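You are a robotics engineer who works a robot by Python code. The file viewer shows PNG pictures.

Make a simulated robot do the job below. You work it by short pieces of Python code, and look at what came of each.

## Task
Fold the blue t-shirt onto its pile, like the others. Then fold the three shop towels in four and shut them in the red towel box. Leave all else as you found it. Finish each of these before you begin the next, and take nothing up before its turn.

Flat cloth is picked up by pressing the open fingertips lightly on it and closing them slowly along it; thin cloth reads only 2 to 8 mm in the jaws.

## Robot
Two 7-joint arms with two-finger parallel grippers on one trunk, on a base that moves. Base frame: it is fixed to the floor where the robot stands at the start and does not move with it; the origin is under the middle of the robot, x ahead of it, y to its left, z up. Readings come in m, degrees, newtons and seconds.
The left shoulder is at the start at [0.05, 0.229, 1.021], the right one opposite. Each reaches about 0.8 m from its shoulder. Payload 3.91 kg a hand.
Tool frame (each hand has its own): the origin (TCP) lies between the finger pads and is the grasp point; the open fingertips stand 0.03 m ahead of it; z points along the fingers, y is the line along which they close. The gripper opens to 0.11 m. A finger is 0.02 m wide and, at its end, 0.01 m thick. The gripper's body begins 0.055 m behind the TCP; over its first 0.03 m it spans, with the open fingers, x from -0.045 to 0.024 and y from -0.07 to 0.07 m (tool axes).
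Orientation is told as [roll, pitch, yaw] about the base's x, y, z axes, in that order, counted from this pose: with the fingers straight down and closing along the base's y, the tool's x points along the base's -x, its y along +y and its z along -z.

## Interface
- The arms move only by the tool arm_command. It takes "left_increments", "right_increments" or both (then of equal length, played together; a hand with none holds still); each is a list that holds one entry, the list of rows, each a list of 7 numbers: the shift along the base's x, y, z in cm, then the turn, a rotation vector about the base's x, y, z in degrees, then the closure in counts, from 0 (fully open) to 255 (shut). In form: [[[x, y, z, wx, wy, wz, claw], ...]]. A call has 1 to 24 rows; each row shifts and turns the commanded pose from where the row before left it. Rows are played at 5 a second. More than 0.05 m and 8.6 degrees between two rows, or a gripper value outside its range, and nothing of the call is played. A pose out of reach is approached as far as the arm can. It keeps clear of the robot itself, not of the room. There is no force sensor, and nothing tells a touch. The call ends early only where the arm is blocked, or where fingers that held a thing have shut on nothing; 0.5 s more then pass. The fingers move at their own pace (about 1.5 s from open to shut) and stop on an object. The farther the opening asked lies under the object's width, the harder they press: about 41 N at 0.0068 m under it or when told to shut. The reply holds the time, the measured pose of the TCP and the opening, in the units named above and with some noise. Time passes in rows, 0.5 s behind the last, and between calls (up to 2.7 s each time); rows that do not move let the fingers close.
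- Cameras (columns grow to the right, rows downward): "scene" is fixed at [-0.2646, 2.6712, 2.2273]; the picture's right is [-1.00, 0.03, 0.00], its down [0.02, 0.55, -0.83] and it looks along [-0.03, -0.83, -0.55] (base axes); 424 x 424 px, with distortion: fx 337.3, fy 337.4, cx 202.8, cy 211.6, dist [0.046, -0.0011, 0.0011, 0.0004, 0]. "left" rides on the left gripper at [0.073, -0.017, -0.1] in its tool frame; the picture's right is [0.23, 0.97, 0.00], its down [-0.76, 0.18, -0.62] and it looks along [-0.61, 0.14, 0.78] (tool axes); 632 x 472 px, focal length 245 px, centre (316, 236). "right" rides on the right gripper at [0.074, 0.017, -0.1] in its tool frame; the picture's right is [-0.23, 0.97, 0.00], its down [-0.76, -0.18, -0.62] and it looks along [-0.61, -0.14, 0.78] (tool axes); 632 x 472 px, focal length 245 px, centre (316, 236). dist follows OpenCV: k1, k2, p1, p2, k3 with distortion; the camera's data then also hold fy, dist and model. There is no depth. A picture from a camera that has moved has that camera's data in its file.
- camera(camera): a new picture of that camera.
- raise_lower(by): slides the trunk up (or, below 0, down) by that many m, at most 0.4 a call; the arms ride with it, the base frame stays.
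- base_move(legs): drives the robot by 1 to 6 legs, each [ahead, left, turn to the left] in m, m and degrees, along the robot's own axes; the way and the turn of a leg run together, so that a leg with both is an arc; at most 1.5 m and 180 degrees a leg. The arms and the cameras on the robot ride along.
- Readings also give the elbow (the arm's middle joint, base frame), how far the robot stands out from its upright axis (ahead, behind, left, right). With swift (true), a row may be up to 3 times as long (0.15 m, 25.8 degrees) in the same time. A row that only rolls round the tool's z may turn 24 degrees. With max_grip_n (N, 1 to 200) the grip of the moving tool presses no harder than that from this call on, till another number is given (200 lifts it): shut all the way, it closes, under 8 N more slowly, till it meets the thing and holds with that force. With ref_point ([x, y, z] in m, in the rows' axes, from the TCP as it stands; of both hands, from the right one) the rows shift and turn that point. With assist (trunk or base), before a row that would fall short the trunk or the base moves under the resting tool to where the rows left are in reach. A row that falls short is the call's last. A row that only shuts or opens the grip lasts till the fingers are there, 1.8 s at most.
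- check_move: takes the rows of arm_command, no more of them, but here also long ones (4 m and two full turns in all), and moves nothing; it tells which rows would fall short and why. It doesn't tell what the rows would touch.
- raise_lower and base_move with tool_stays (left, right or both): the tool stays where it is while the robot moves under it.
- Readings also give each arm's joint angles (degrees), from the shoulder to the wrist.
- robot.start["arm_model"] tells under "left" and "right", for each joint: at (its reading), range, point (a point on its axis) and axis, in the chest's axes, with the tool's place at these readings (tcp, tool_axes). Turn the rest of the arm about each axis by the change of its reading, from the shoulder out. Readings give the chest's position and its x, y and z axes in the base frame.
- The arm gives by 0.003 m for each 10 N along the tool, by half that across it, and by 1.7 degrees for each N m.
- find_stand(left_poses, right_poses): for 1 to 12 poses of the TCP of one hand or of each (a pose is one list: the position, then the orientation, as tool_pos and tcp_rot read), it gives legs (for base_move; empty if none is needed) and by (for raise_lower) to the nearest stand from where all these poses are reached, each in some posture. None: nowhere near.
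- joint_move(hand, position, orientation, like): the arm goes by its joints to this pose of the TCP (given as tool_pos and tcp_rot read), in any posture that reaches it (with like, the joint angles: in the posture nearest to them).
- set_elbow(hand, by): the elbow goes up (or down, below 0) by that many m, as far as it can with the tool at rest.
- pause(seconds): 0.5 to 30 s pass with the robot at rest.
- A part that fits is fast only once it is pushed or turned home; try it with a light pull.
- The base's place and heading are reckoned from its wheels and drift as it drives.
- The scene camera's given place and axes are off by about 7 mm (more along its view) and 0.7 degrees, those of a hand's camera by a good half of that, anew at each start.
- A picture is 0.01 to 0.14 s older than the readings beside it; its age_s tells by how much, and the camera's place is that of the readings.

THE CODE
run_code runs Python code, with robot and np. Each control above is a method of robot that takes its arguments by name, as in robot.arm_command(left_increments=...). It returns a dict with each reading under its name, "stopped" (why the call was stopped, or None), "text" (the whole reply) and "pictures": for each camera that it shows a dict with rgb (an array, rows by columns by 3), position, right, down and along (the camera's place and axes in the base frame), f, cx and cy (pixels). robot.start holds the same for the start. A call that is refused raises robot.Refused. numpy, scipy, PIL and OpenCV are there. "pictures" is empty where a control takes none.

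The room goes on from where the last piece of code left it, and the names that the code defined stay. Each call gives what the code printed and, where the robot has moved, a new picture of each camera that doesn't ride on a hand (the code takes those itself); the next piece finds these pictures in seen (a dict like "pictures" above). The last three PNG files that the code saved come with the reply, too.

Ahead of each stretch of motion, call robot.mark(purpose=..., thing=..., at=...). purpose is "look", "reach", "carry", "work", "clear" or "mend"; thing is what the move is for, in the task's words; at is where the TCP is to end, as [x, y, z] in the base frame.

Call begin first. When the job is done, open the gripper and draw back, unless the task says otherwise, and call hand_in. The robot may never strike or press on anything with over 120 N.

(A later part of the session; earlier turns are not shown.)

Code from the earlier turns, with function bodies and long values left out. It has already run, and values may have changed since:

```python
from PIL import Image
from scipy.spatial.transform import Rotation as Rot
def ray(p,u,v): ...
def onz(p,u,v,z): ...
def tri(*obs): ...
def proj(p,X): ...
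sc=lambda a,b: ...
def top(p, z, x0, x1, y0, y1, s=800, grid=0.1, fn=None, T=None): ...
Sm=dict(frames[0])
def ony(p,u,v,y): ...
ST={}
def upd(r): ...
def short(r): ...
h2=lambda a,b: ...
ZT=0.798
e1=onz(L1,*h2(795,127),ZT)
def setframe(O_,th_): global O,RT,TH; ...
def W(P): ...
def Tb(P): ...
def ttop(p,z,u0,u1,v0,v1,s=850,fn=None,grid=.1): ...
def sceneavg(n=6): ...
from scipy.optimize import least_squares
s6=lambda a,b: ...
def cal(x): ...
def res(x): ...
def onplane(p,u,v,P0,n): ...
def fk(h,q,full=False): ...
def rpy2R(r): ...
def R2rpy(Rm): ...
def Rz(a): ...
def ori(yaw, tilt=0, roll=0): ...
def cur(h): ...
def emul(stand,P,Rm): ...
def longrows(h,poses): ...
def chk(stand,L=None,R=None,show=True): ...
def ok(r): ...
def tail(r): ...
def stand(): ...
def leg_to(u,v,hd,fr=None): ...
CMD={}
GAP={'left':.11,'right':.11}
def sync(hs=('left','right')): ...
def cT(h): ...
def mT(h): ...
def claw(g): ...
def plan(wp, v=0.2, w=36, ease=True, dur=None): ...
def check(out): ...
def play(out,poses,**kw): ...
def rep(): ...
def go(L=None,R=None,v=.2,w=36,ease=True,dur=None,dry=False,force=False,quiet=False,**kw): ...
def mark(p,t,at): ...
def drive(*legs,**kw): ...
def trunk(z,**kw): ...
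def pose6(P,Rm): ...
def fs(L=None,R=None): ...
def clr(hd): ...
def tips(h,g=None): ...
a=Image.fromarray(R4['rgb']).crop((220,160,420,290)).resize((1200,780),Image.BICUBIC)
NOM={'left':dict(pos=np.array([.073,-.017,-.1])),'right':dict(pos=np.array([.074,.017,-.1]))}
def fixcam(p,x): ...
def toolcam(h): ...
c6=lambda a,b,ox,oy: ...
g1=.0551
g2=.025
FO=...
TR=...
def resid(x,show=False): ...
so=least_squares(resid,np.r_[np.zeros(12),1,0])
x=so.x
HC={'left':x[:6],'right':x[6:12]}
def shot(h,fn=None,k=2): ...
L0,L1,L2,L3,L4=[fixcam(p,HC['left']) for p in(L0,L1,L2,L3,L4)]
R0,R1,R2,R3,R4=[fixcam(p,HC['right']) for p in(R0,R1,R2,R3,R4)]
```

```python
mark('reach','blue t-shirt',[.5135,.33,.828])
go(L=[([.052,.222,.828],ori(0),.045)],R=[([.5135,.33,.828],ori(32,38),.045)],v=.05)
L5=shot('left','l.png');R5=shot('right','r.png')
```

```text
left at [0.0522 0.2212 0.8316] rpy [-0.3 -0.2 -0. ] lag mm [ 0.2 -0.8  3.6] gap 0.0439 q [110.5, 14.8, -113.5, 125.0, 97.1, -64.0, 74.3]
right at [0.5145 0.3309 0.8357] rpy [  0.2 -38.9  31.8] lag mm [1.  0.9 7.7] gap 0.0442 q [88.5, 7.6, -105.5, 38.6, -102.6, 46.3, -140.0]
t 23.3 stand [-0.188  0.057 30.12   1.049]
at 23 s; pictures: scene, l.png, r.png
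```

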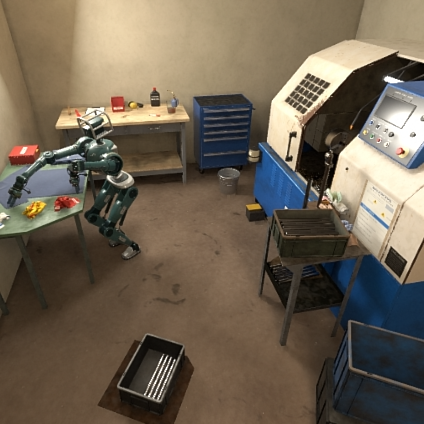

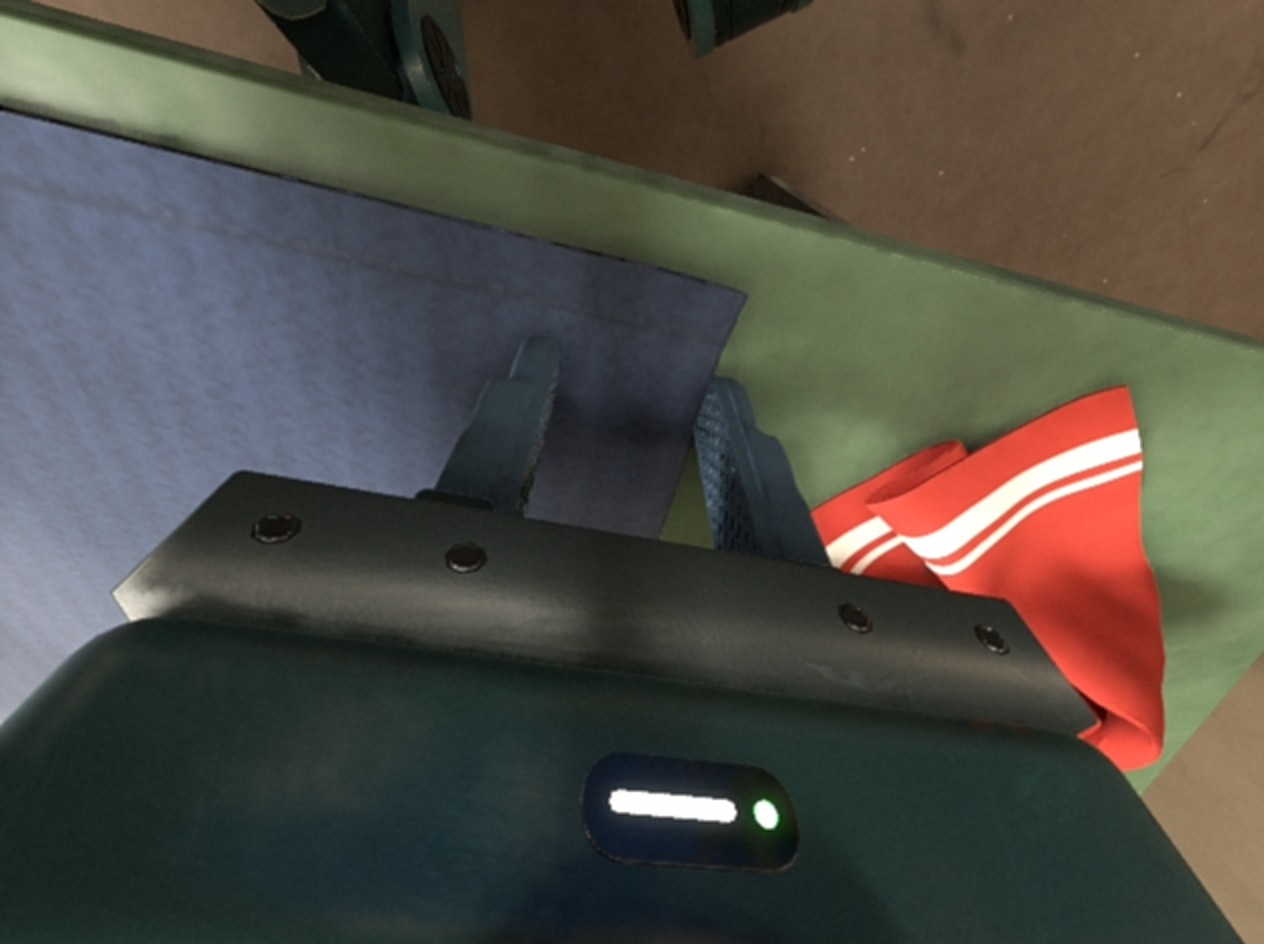

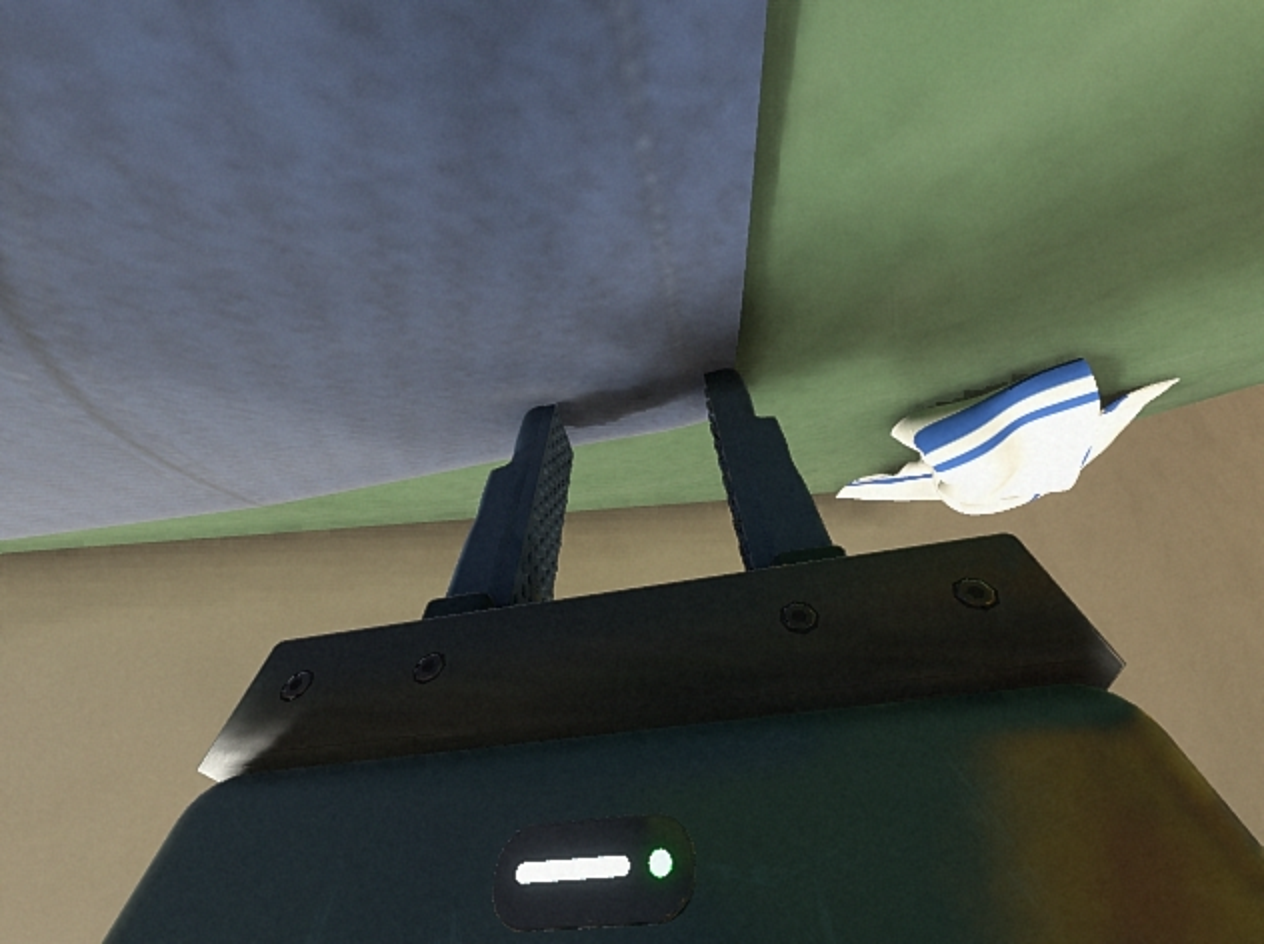

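```python
def pinch(hs,dz=None,step=.006,**kw):
    out={};poses={}
    n=int(max(np.ceil((GAP[h]-.014)/step) for h in hs))
    for h in hs:
        gs=list(np.linspace(GAP[h],.014,n+1)[1:])+[0,0,0];p,Rm=CMD[h];d=0 if dz is None else dz.get(h,0)
        out[h]=[[0,0,float(d*100) if i==0 else 0,0,0,0,claw(g)] for i,g in enumerate(gs)];poses[h]=[(p+[0,0,d],Rm,g) for g in gs]
    r=play(out,poses,**kw);rep();return r
mark('work','blue t-shirt',[.5135,.33,.832])
pinch(['left','right'],dz={'left':.001,'right':.004})
L5=shot('left','l.png');R5=shot('right','r.png')
```

```text
left at [0.0521 0.2215 0.8317] rpy [-0.2  0.  -0. ] lag mm [ 0.1 -0.5  2.7] gap 0.0048 q [110.5, 14.8, -113.4, 124.9, 97.3, -64.2, 74.1]
right at [0.5134 0.3304 0.8359] rpy [  0.  -38.4  31.8] lag mm [-0.1  0.4  3.9] gap 0.0041 q [88.7, 7.6, -105.5, 38.8, -102.4, 47.0, -140.0]
t 31.0 stand [-0.187  0.058 30.12   1.049]
at 31 s; pictures: scene, l.png, r.png
```

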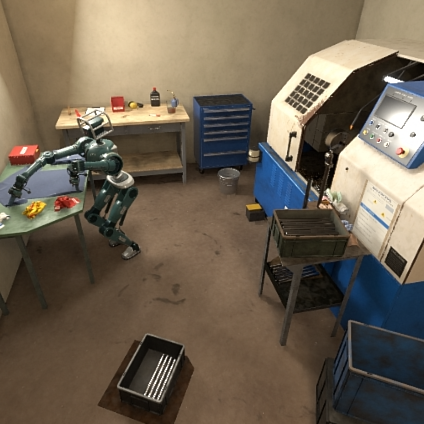

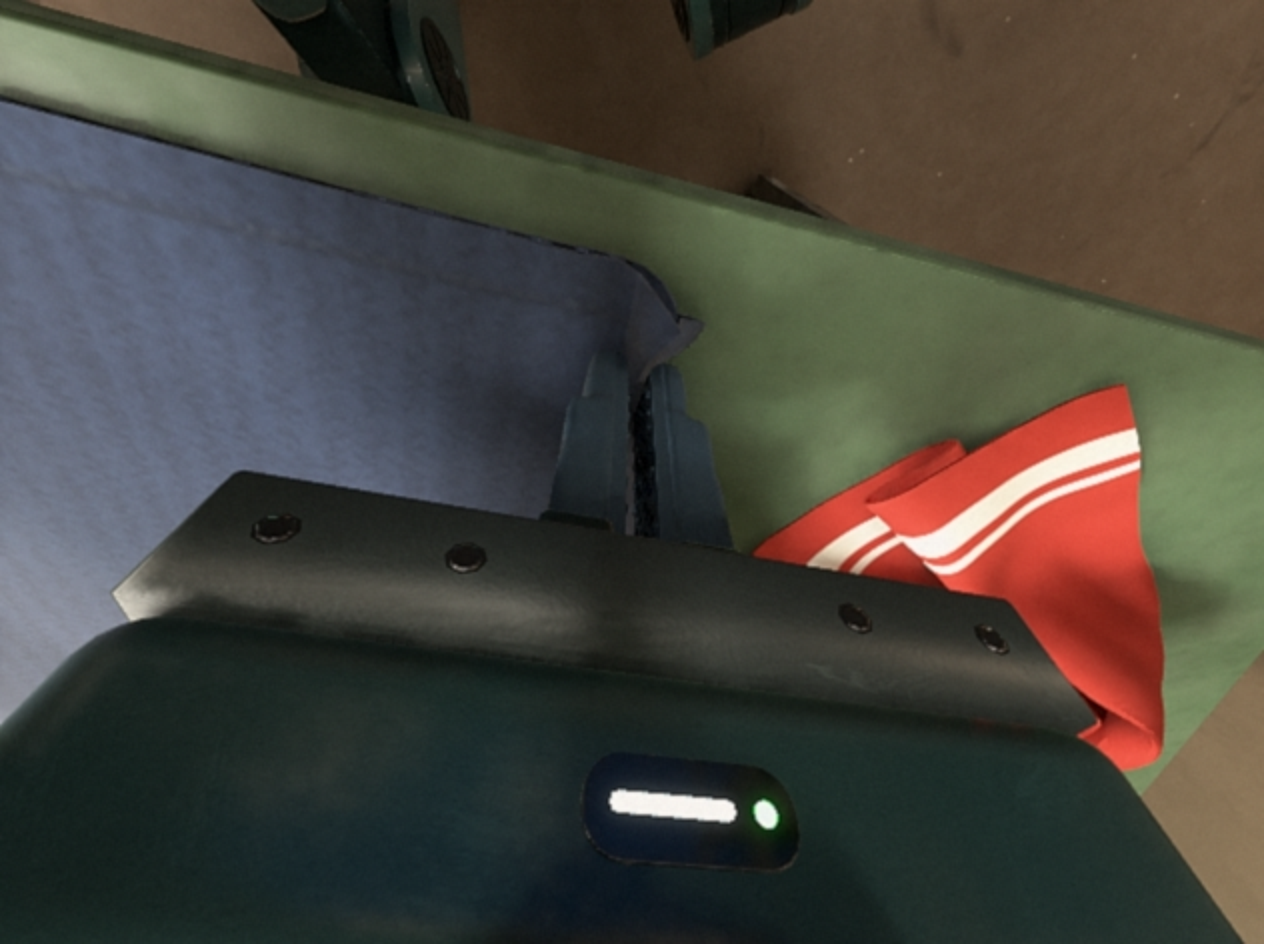

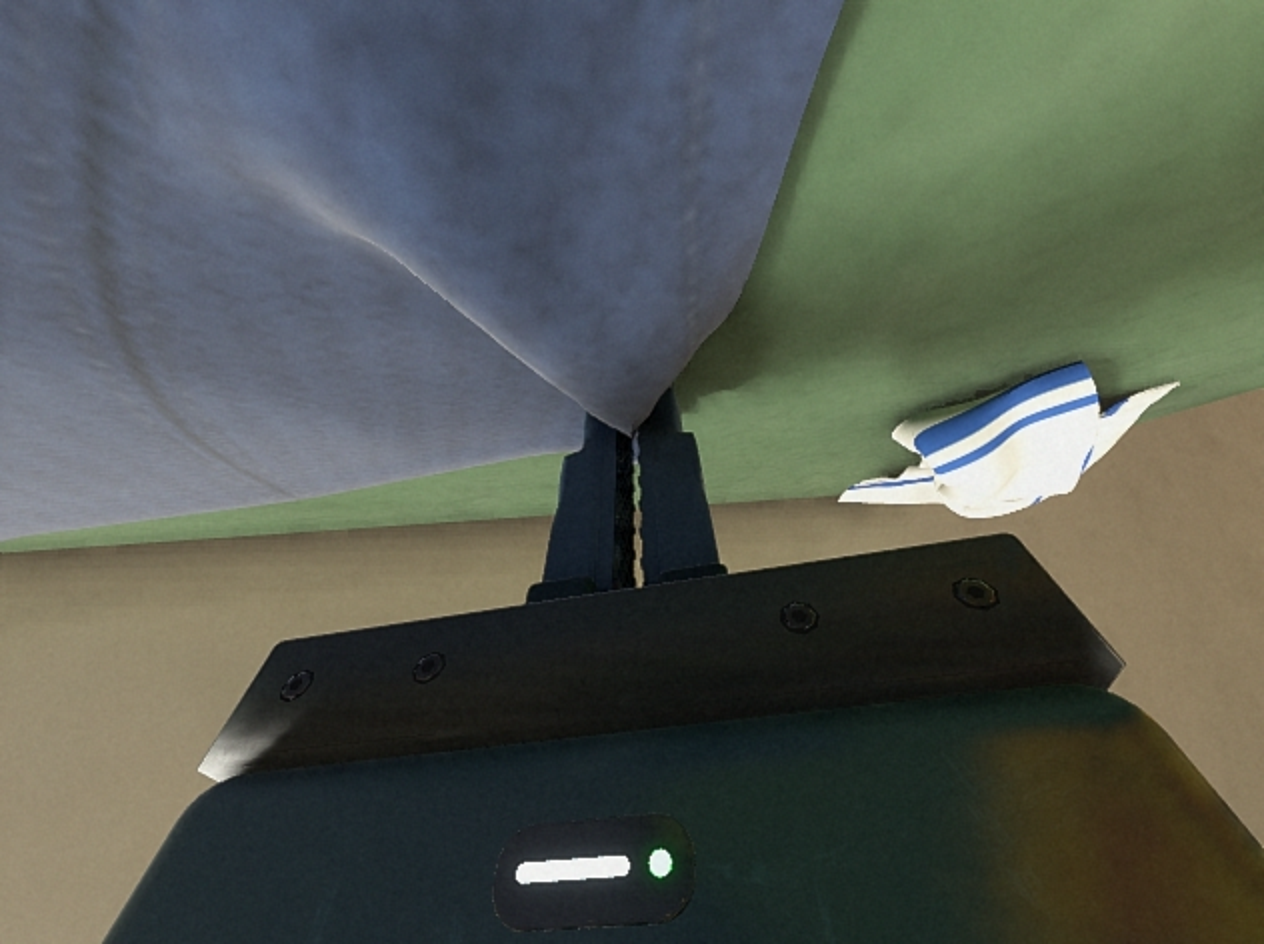

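```python
def tp(P,Rm,g=None): return (np.array(P,float)-.03*Rm[:,2],Rm,g)
mark('work','blue t-shirt',[.525,-.047,.845])
Lw=[tp([.052,.195,.828],ori(0,-3)),tp([.052,.135,.866],ori(0,-12)),tp([.052,.09,.838],ori(0,-18)),tp([.052,.06,.813],ori(0,-20))]
Rw=[tp([.53,.27,.885],ori(22,35)),tp([.532,.135,.975],ori(0,28)),tp([.534,.025,.895],ori(-17,23)),tp([.534,-.052,.818],ori(-28,20))]
go(L=Lw,R=Rw,v=.15)
L6=shot('left','l.png');R6=shot('right','r.png')
def sview(fn='s.png',n=6):
    s=sceneavg(n);Image.fromarray(s['rgb']).crop((0,120,130,240)).resize((1040,960),Image.BICUBIC).save(fn);return s
S=sview()
```

```text
left at [0.0623 0.0599 0.8414] rpy [ 0.3 19.9  0.1] lag mm [ 0.1 -0.1  0.2] gap 0.0044 q [103.3, -16.4, -104.2, 93.9, 121.8, -77.5, 71.3]
right at [ 0.5247 -0.0472  0.8463] rpy [ -0.3 -19.9 -28. ] lag mm [-0.3 -0.   0.1] gap 0.0041 q [103.0, 53.9, -115.4, 75.5, -98.8, 74.4, -98.1]
t 35.0 stand [-0.187  0.058 30.128  1.049]
at 35 s; pictures: scene, l.png, r.png, s.png
```

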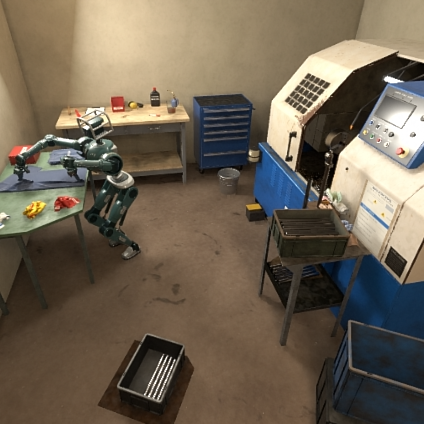

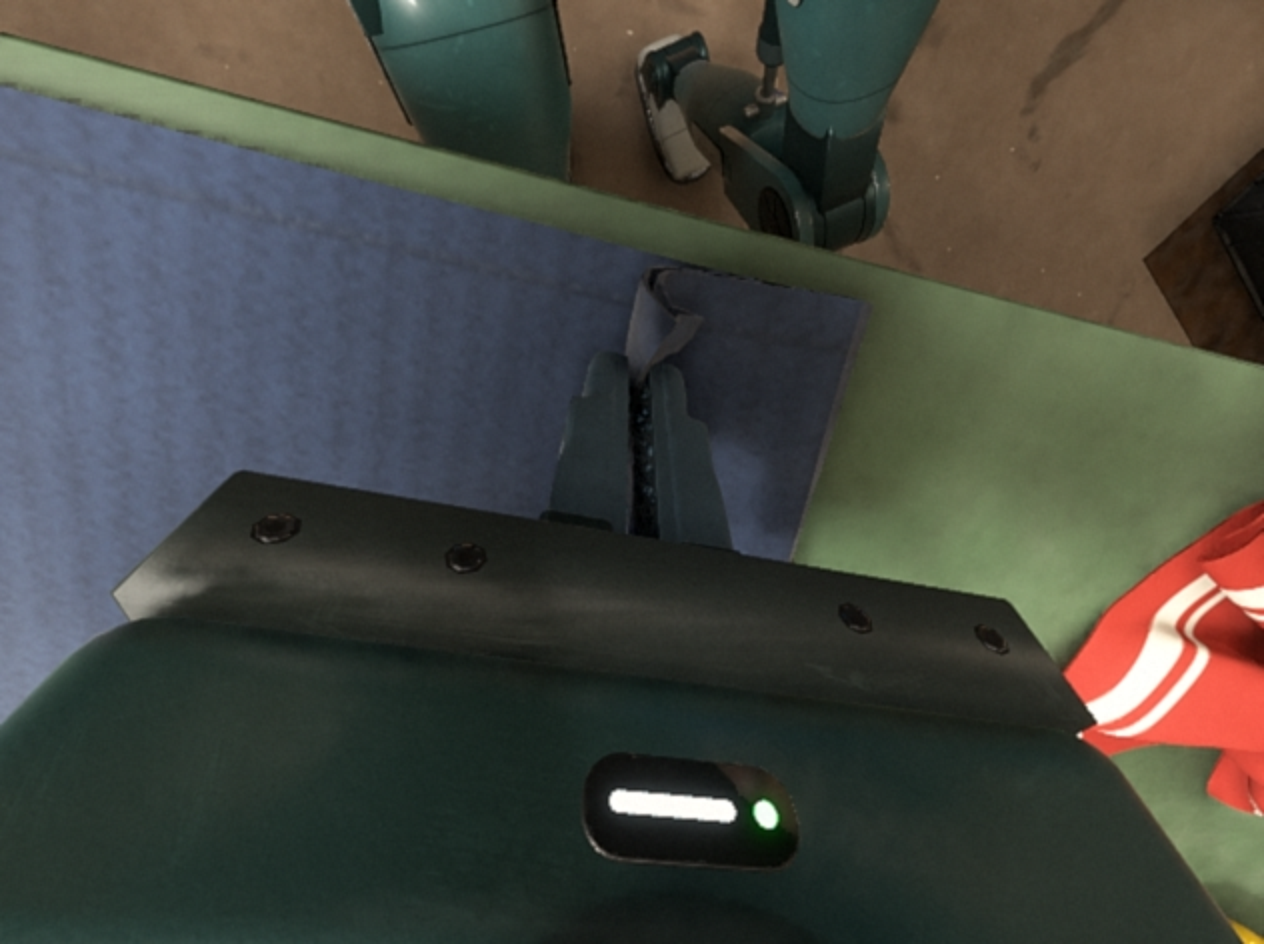

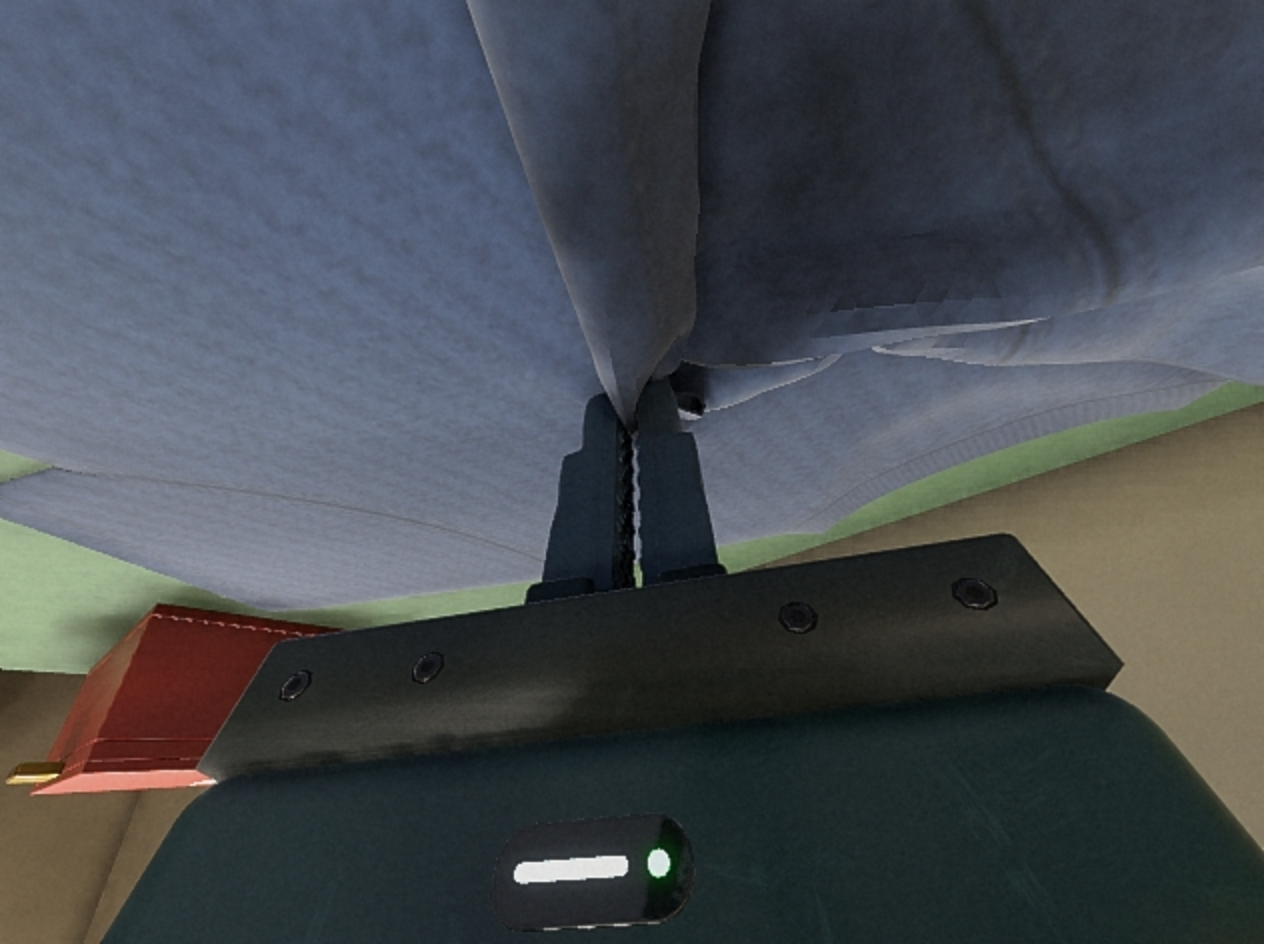

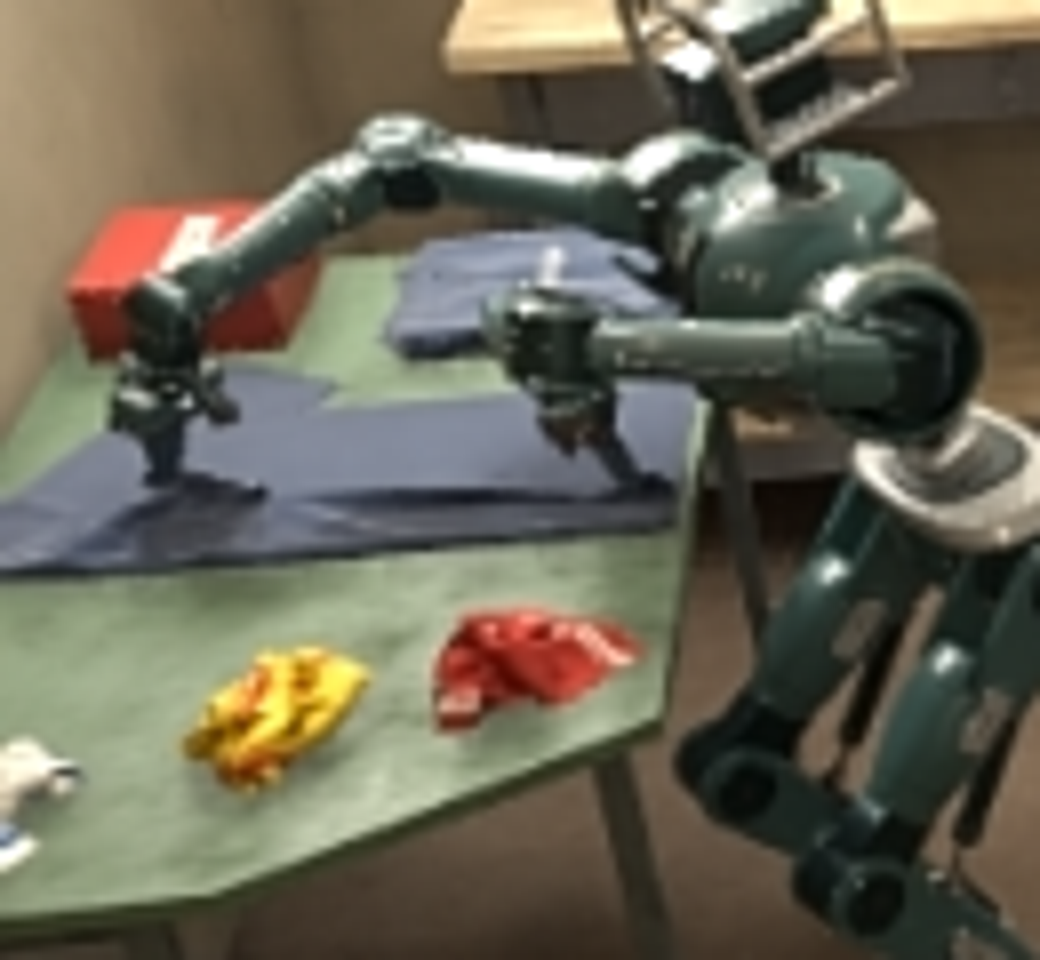

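```python
print(Tb(onz(L6,*h2(870,303),.804)),Tb(onz(L6,*h2(795,560),.804)),Tb(onz(L6,*h2(0,85),.801)),Tb(onz(L6,*h2(0,35),ZT)),Tb(onz(L6,*h2(1264,367),ZT)))
ttop(S,.803,-.05,.8,-.7,.7,s=900,fn='s.png')
```

```text
[0.0127 0.1295 0.804 ] [0.1039 0.1342 0.804 ] [ 0.012  -0.1094  0.801 ] [ 0.0006 -0.1107  0.798 ] [0.0006 0.289  0.798 ]
at 35 s; pictures: s.png
```

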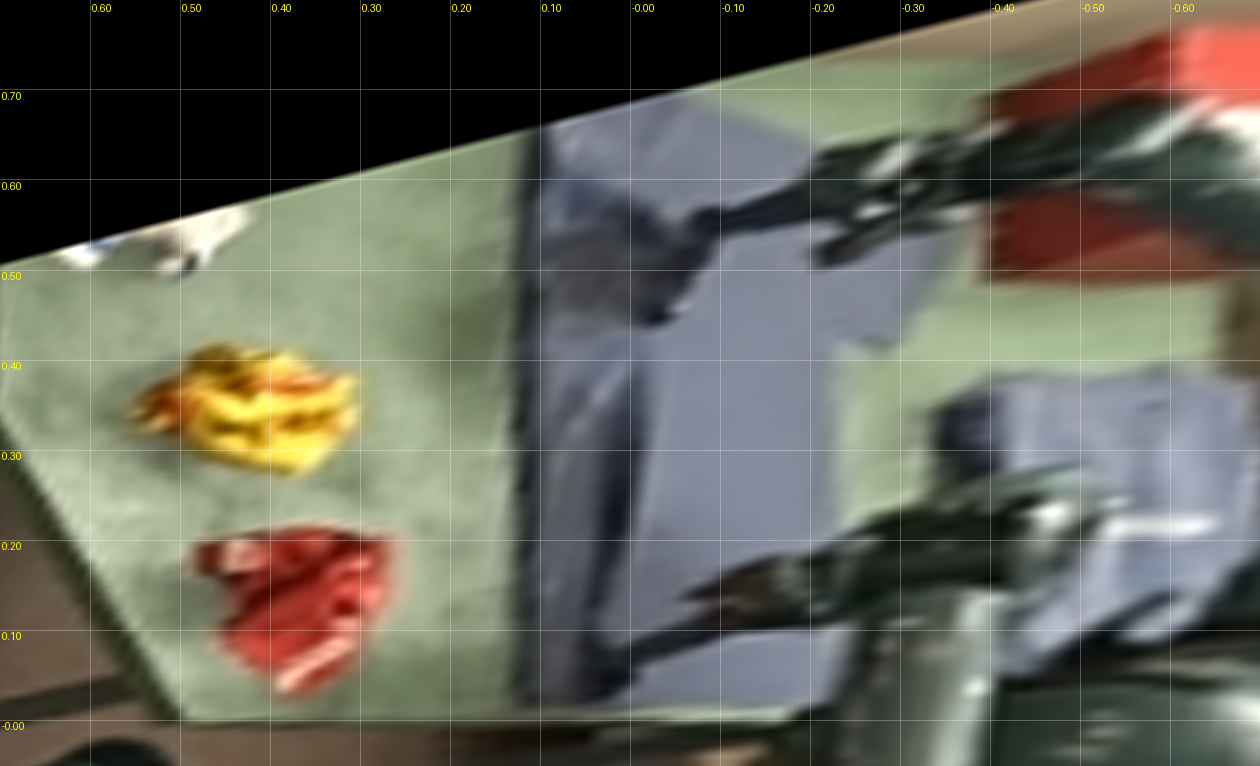

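```python
print('armpitR',Tb(onz(R6,*h2(55,467),.803)))
ttop(R6,.803,.35,.8,-.45,.3,s=1500,fn='r.png',grid=.05)
ttop(R2,.838,.15,.45,-.7,-.25,s=2000,fn='r2.png',grid=.05)
ttop(Sm,.803,-.05,.8,-.7,.7,s=900,fn='s.png')
```

```text
armpitR [ 0.4232 -0.2294  0.803 ]
at 35 s; pictures: r.png, r2.png, s.png
```

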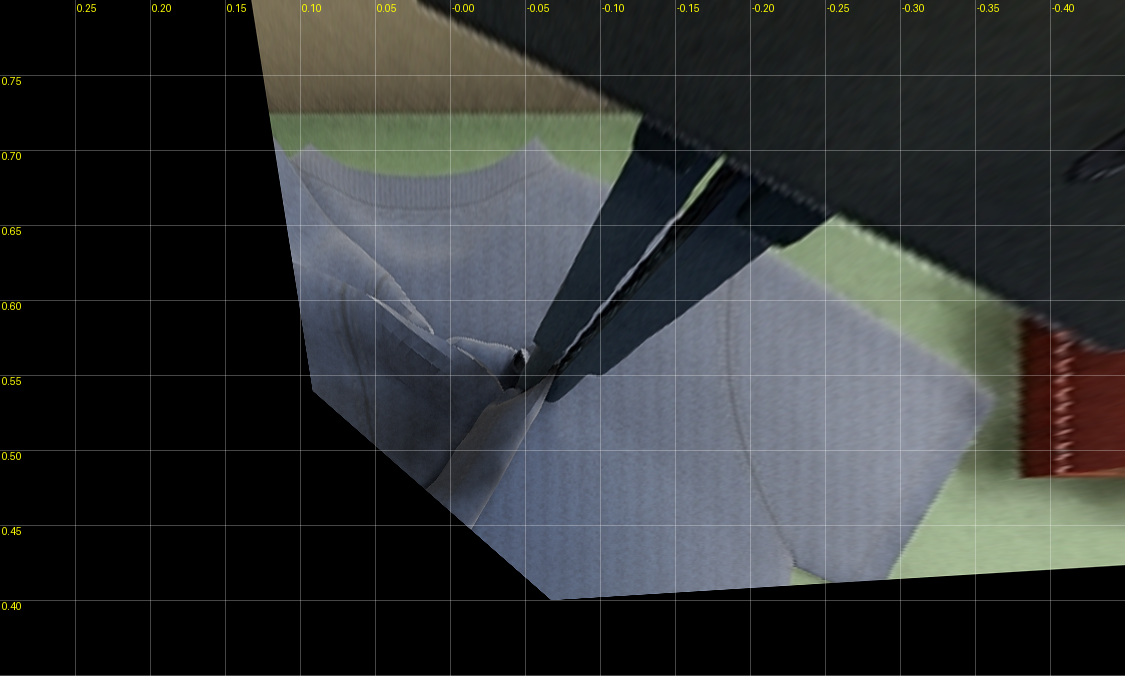

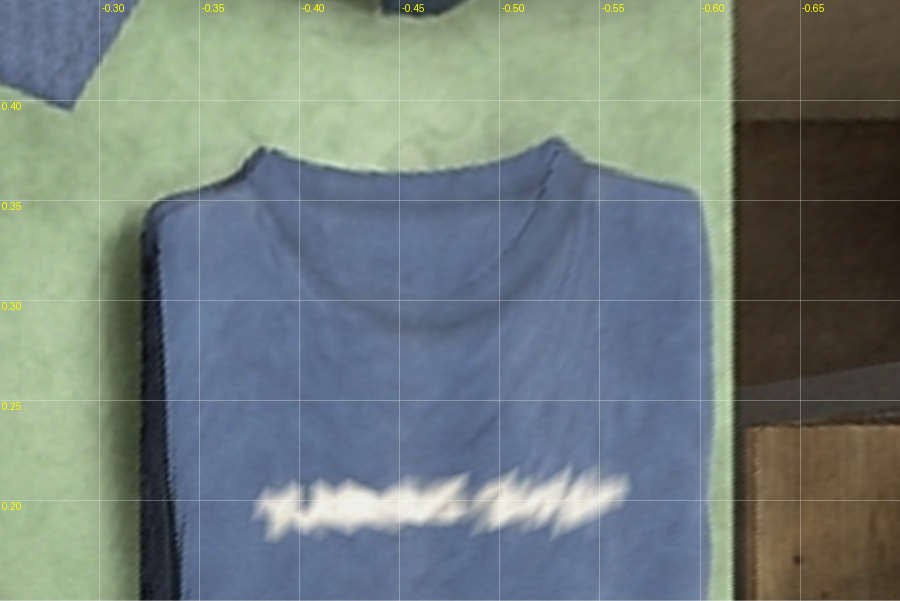

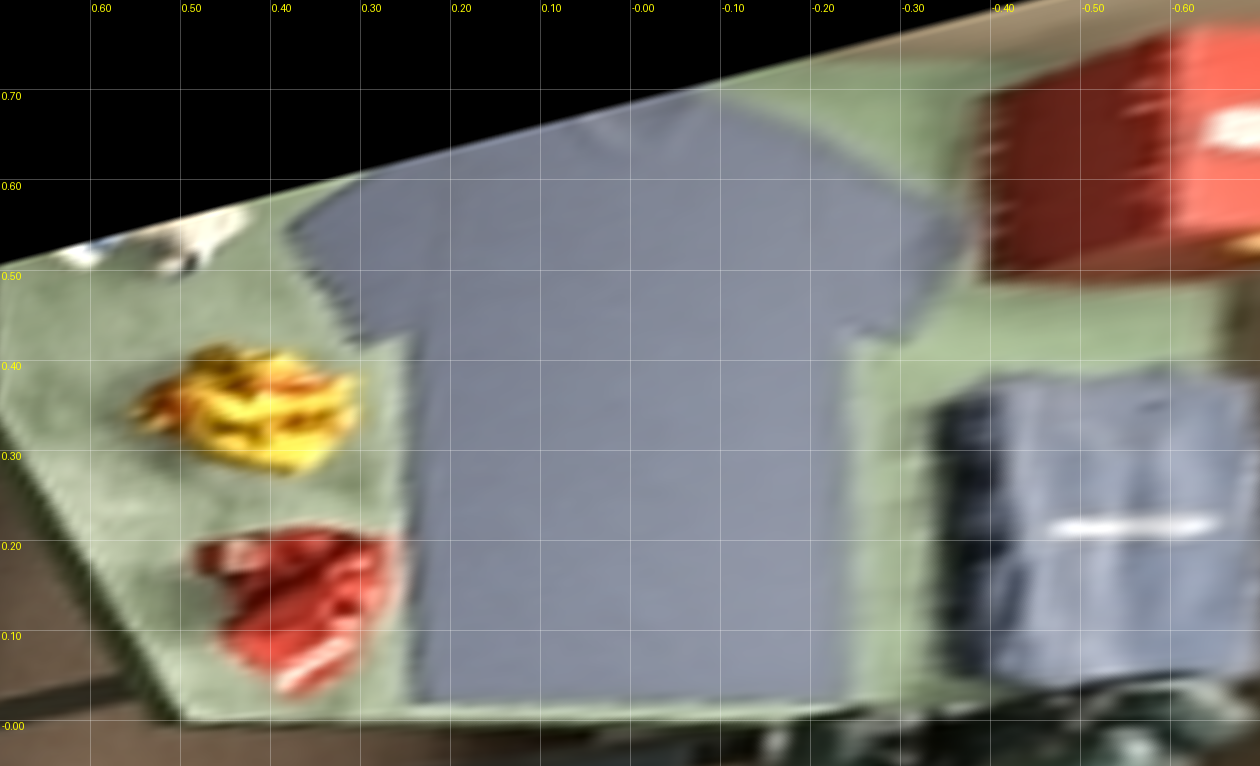

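```python
mark('clear','blue t-shirt',[.42,-.1,1.05])
go(L=[tp([.052,.058,.813],ori(0,-20),.03),tp([.056,.035,.816],ori(0,-22),.04),tp([.10,.04,.90],ori(0,-15),.045),([.17,.14,1.04],ori(0,-5),.045)],
   R=[tp([.534,-.054,.817],ori(-28,20),.03),tp([.53,-.085,.82],ori(-28,20),.04),tp([.50,-.11,.90],ori(-20,15),.045),([.42,-.12,1.05],ori(-10,5),.045)],v=[.05,.06,.18,.2],dur=[.7,0,0,0])
L7=shot('left','l.png');R7=shot('right','r.png')
S=sceneavg();ttop(S,.803,-.05,.8,-.7,.7,s=900,fn='s.png')
```

```text
left at [0.1701 0.1404 1.0406] rpy [0.1 5.2 0.1] lag mm [0.1 0.4 0.6] gap 0.0439 q [119.6, -5.6, -89.7, 77.4, 123.5, -96.8, 54.4]
right at [ 0.4196 -0.1205  1.0509] rpy [ 0.2 -5.  -9.9] lag mm [-0.4 -0.5  0.9] gap 0.0445 q [128.9, 69.6, -105.5, 86.5, -82.2, 109.0, -124.1]
t 44.4 stand [-0.186  0.058 30.12   1.049]
at 44 s; pictures: scene, l.png, r.png, s.png
```

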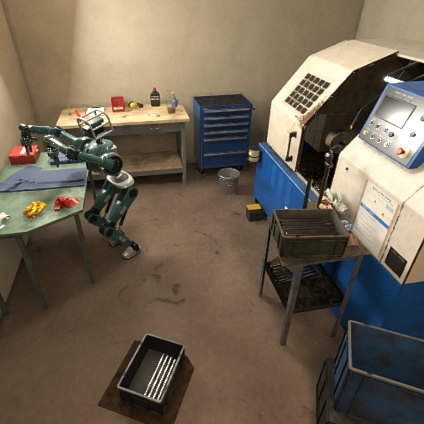

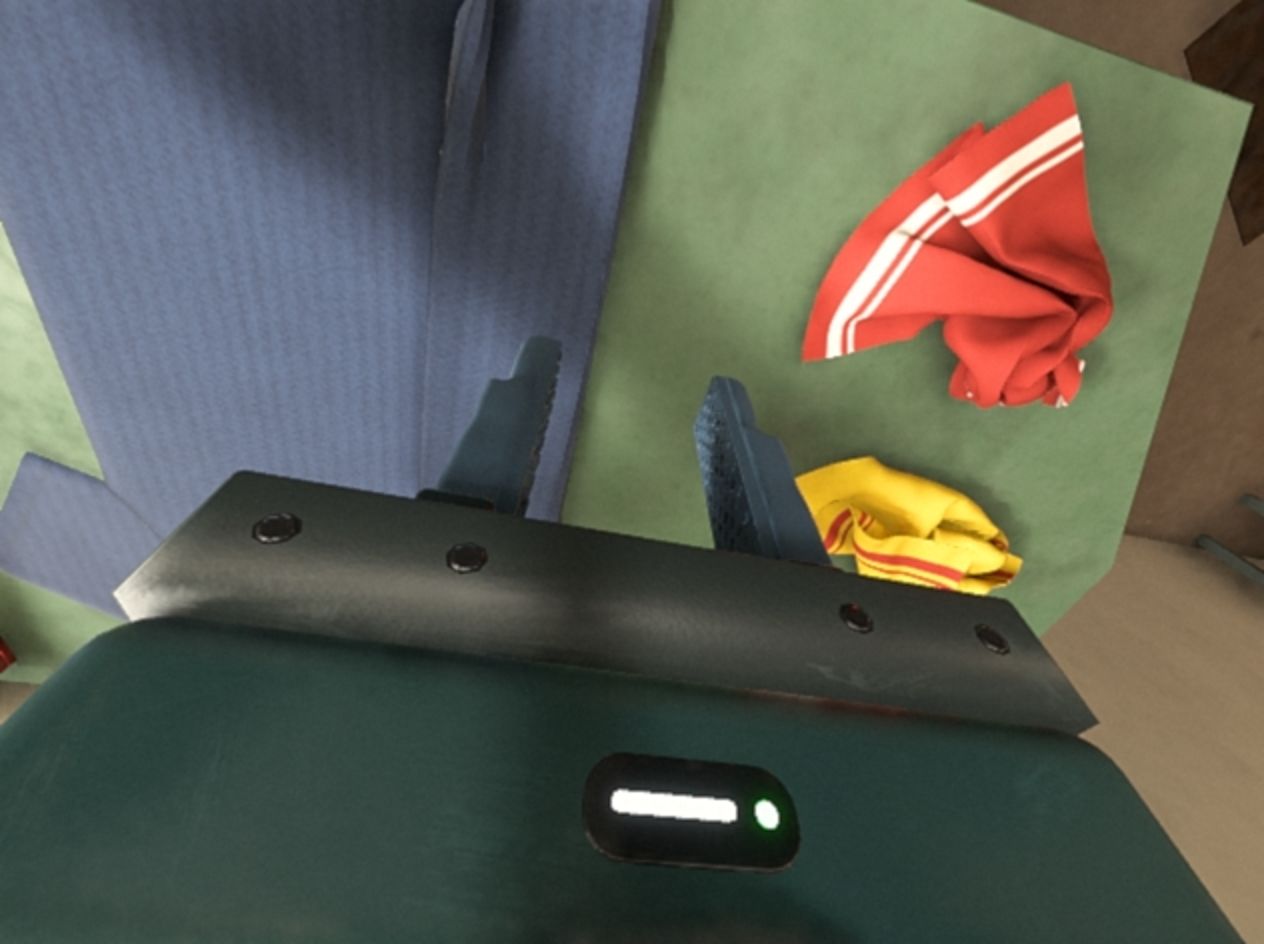

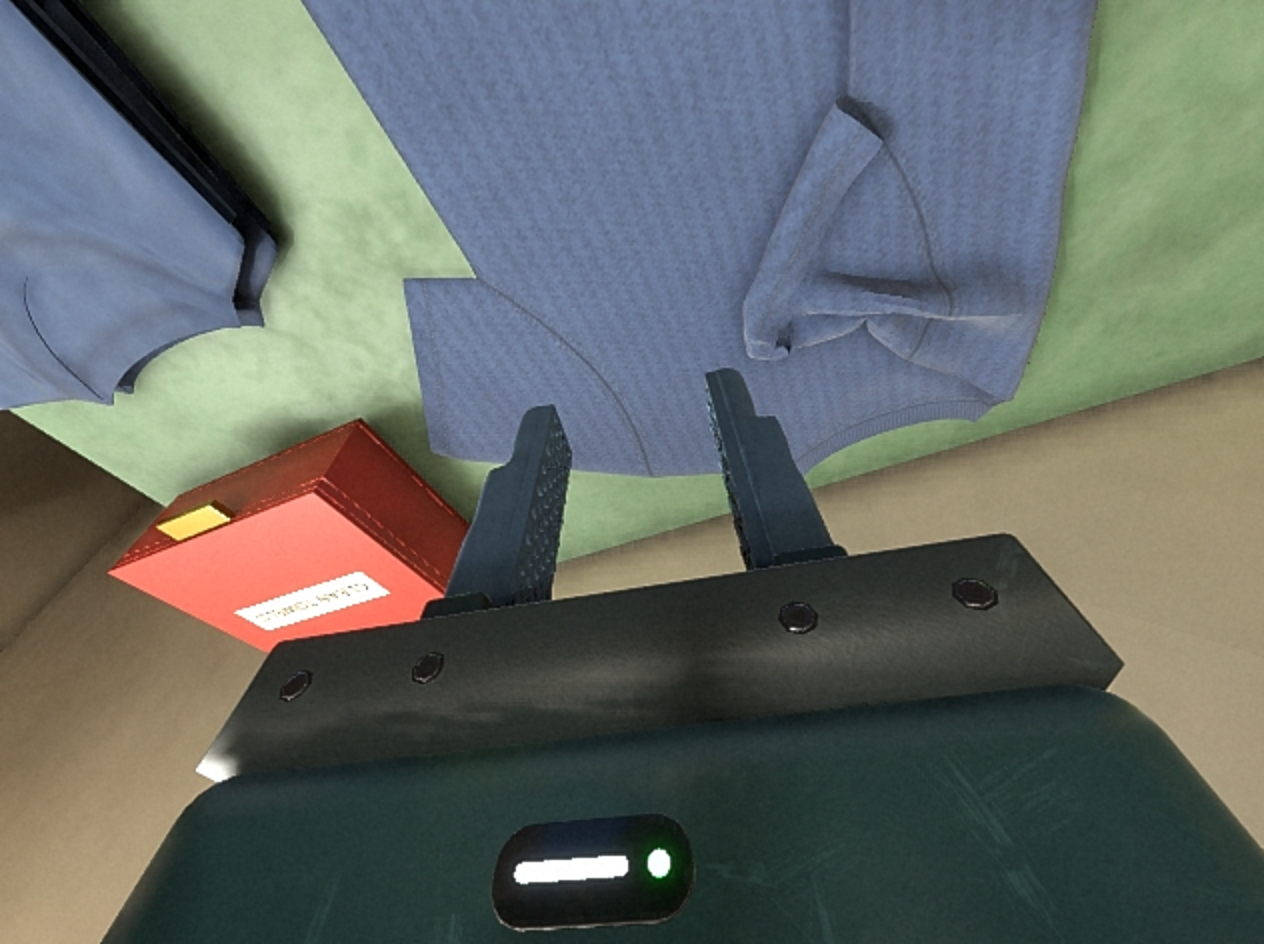

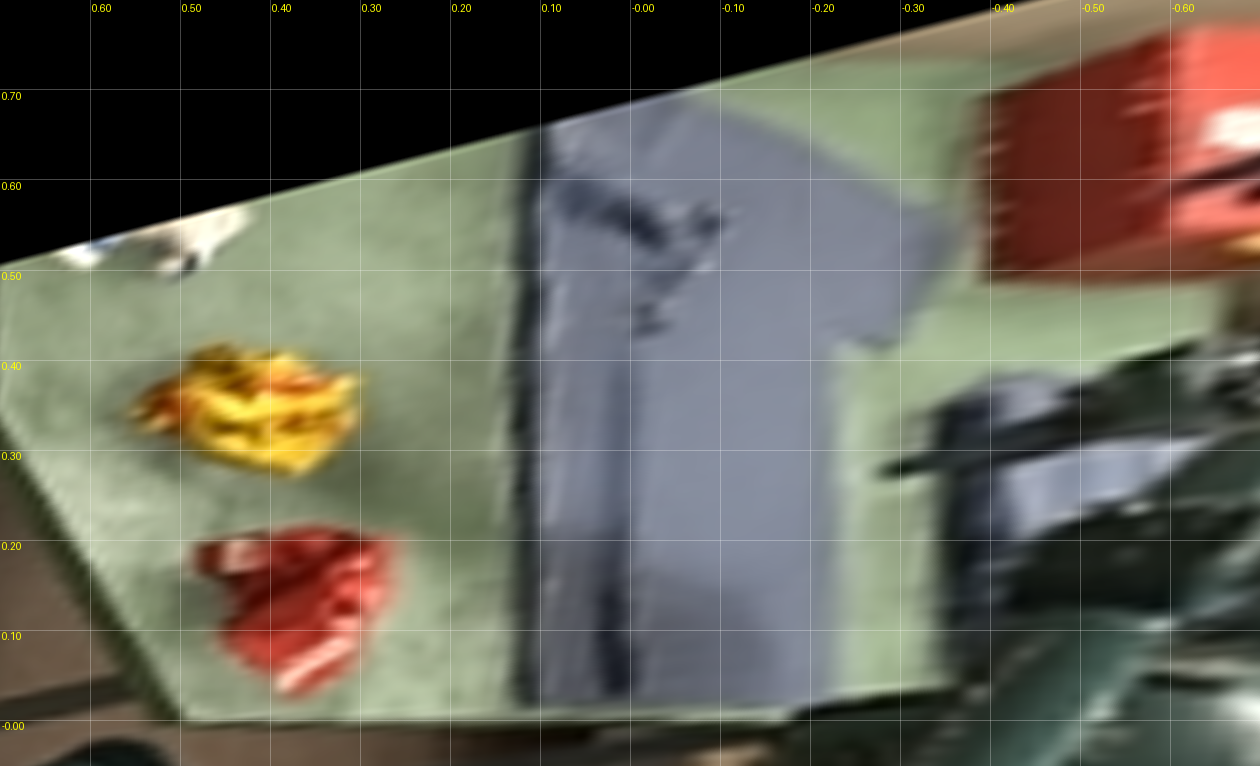

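```python
ttop(R7,.802,.25,.8,-.7,.25,s=1300,fn='r.png',grid=.05)
ttop(L7,.802,0,.7,-.4,.6,s=1200,fn='l.png',grid=.05)
for n,uv in dict(armpit=(478,278),low=(404,280),tip=(431,452)).items(): print(n,Tb(onz(R7,*h2(*uv),.802 if n!='tip' else .81)))
for hd,v0 in ((-30,-.045),(-30,-.06),(-35,-.03)):
    st=(-.186,v0,hd,1.05)
    print(st,tail(chk(st,L=[([.45,-.2,.95],ori(-33,25)),([.5135,-.32,.83],ori(-32,38)),([.53,-.125,.99],ori(0,25)),([.53,.055,.845],ori(28,20))],R=[([.07,-.3,.95],ori(-10)),([.05,-.21,.83],ori(0)),([.05,-.125,.9],ori(0,-12)),([.06,-.04,.84],ori(0,-20))],show=False)))
```

```text
armpit [ 0.4246 -0.2313  0.802 ]
low [ 0.4057 -0.2784  0.802 ]
tip [ 0.5352 -0.3559  0.81  ]
(-0.186, -0.045, -30, 1.05) ok
(-0.186, -0.06, -30, 1.05) ok
(-0.186, -0.03, -35, 1.05) ok
at 44 s; pictures: scene, r.png, l.png
```

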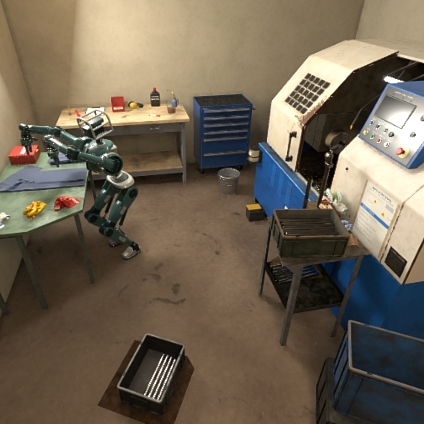

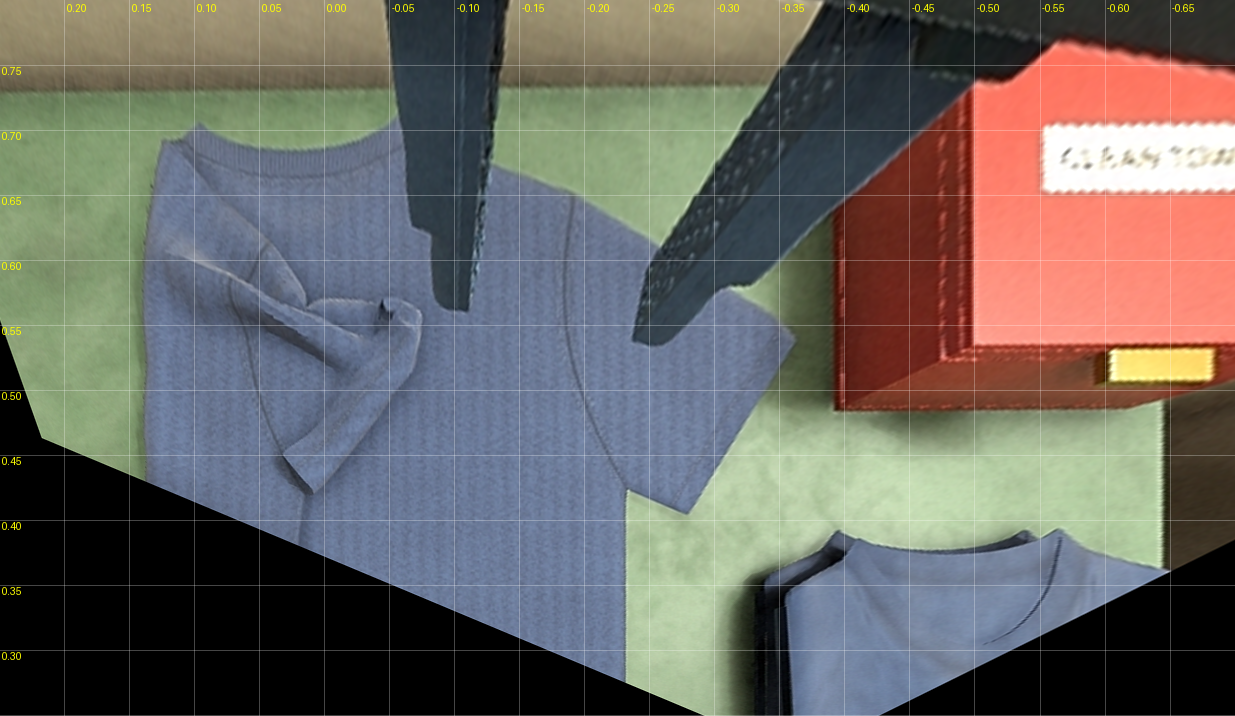

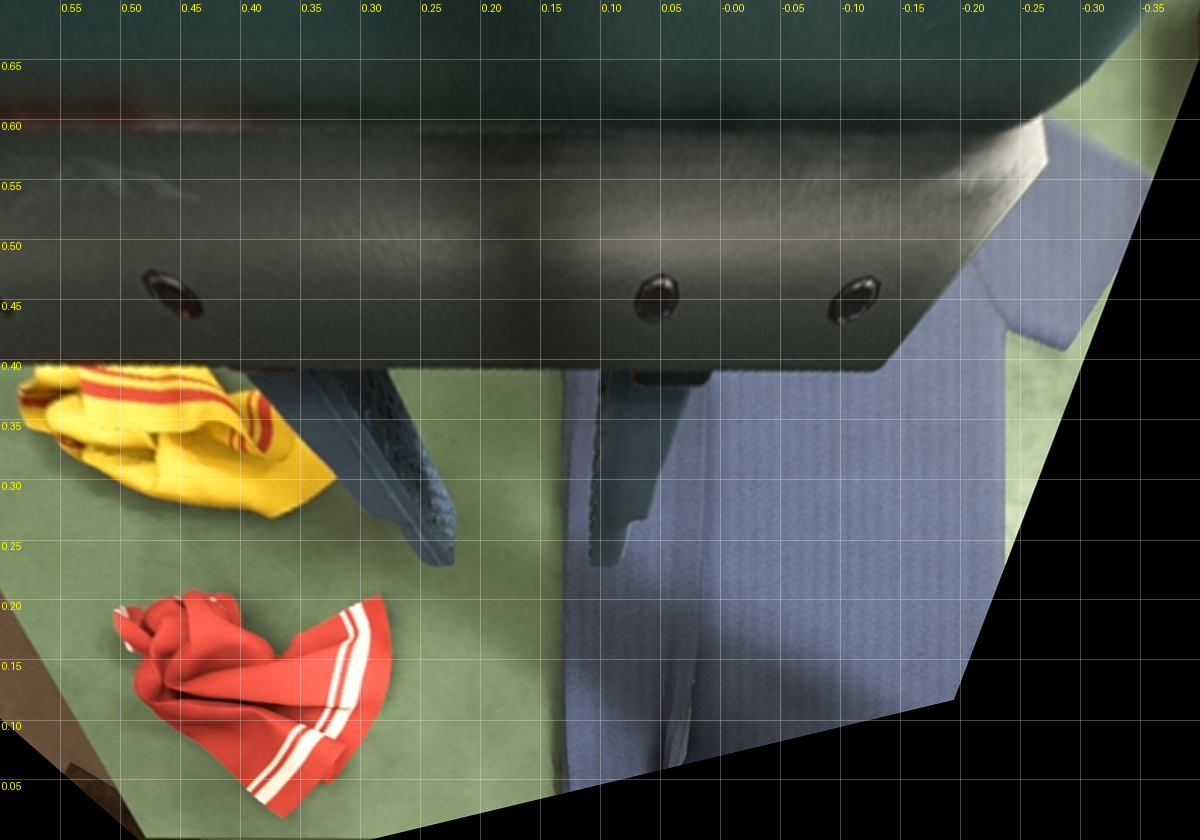

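```python
mark('reach','blue t-shirt',[.511,-.312,.86])
drive(leg_to(-.187,-.04,-30))
go(L=[([.35,-.25,1.0],ori(-35,20),.04),([.511,-.312,.86],ori(-32,38),.038)],R=[([.03,-.38,1.0],ori(-30,0),.04),([.05,-.21,.862],ori(0),.036)])
L8=shot('left','l.png');R8=shot('right','r.png')
```

```text
stand [ -0.234  -0.025 -28.73    1.049]
CHECK 15 left hand would fall short: row 14, 15 (row 14: the arm is stretched; short by 0.027 m and 2.0 degrees; no clear posture reaches the last pose from here; it does with the base 0.1 m ahead and 0.0 to the left; with assist the robot looks for a place from which the rows are in reach)
Traceback (most recent call last):
  File "code28", line 4, in <module>
    go(L=[([.35,-.25,1.0],ori(-35,20),.04),([.511,-.312,.86],ori(-32,38),.038)],R=[([.03,-.38,1.0],ori(-30,0),.04),([.05,-.21,.862],ori(0),.036)])
    ~~^^^^^^^^^^^^^^^^^^^^^^^^^^^^^^^^^^^^^^^^^^^^^^^^^^^^^^^^^^^^^^^^^^^^^^^^^^^^^^^^^^^^^^^^^^^^^^^^^^^^^^^^^^^^^^^^^^^^^^^^^^^^^^^^^^^^^^^^^^^^
  File "code14", line 73, in go
    raise RuntimeError('not reachable')
RuntimeError: not reachable
at 48 s; pictures: scene
```

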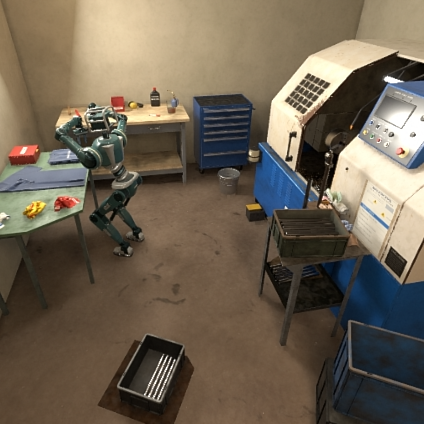

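```python
def leg_to(u,v,hd,fr=None):
    s=stand() if fr is None else fr
    d=(Rz(-s[2])@np.array([u-s[0],v-s[1],0]))[:2];t=np.radians(hd-s[2])
    if abs(t)>1e-4: d=np.linalg.solve(np.array([[np.sin(t),-(1-np.cos(t))],[1-np.cos(t),np.sin(t)]])/t,d)
    return [float(d[0]),float(d[1]),float(hd-s[2])]
drive(leg_to(-.187,-.04,-29))
go(L=[([.35,-.25,1.0],ori(-35,20),.04),([.511,-.312,.86],ori(-32,38),.038)],R=[([.03,-.38,1.0],ori(-30,0),.04),([.05,-.21,.862],ori(0),.036)])
L8=shot('left','l.png');R8=shot('right','r.png')
```

```text
stand [ -0.186  -0.04  -28.844   1.049]
left at [ 0.5112 -0.3111  0.8603] rpy [ -0.1 -37.8 -31.8] lag mm [0.2 0.9 0.3] gap 0.0381 q [91.4, 5.6, -106.3, 37.6, 81.7, -49.0, 37.5]
right at [ 0.0503 -0.2097  0.8618] rpy [-0.   0.2 -0. ] lag mm [ 0.3  0.3 -0.2] gap 0.0357 q [107.5, 20.7, -104.9, 126.9, -81.4, 73.7, -106.0]
t 52.2 stand [ -0.186  -0.04  -28.844   1.049]
at 52 s; pictures: scene, l.png, r.png
```

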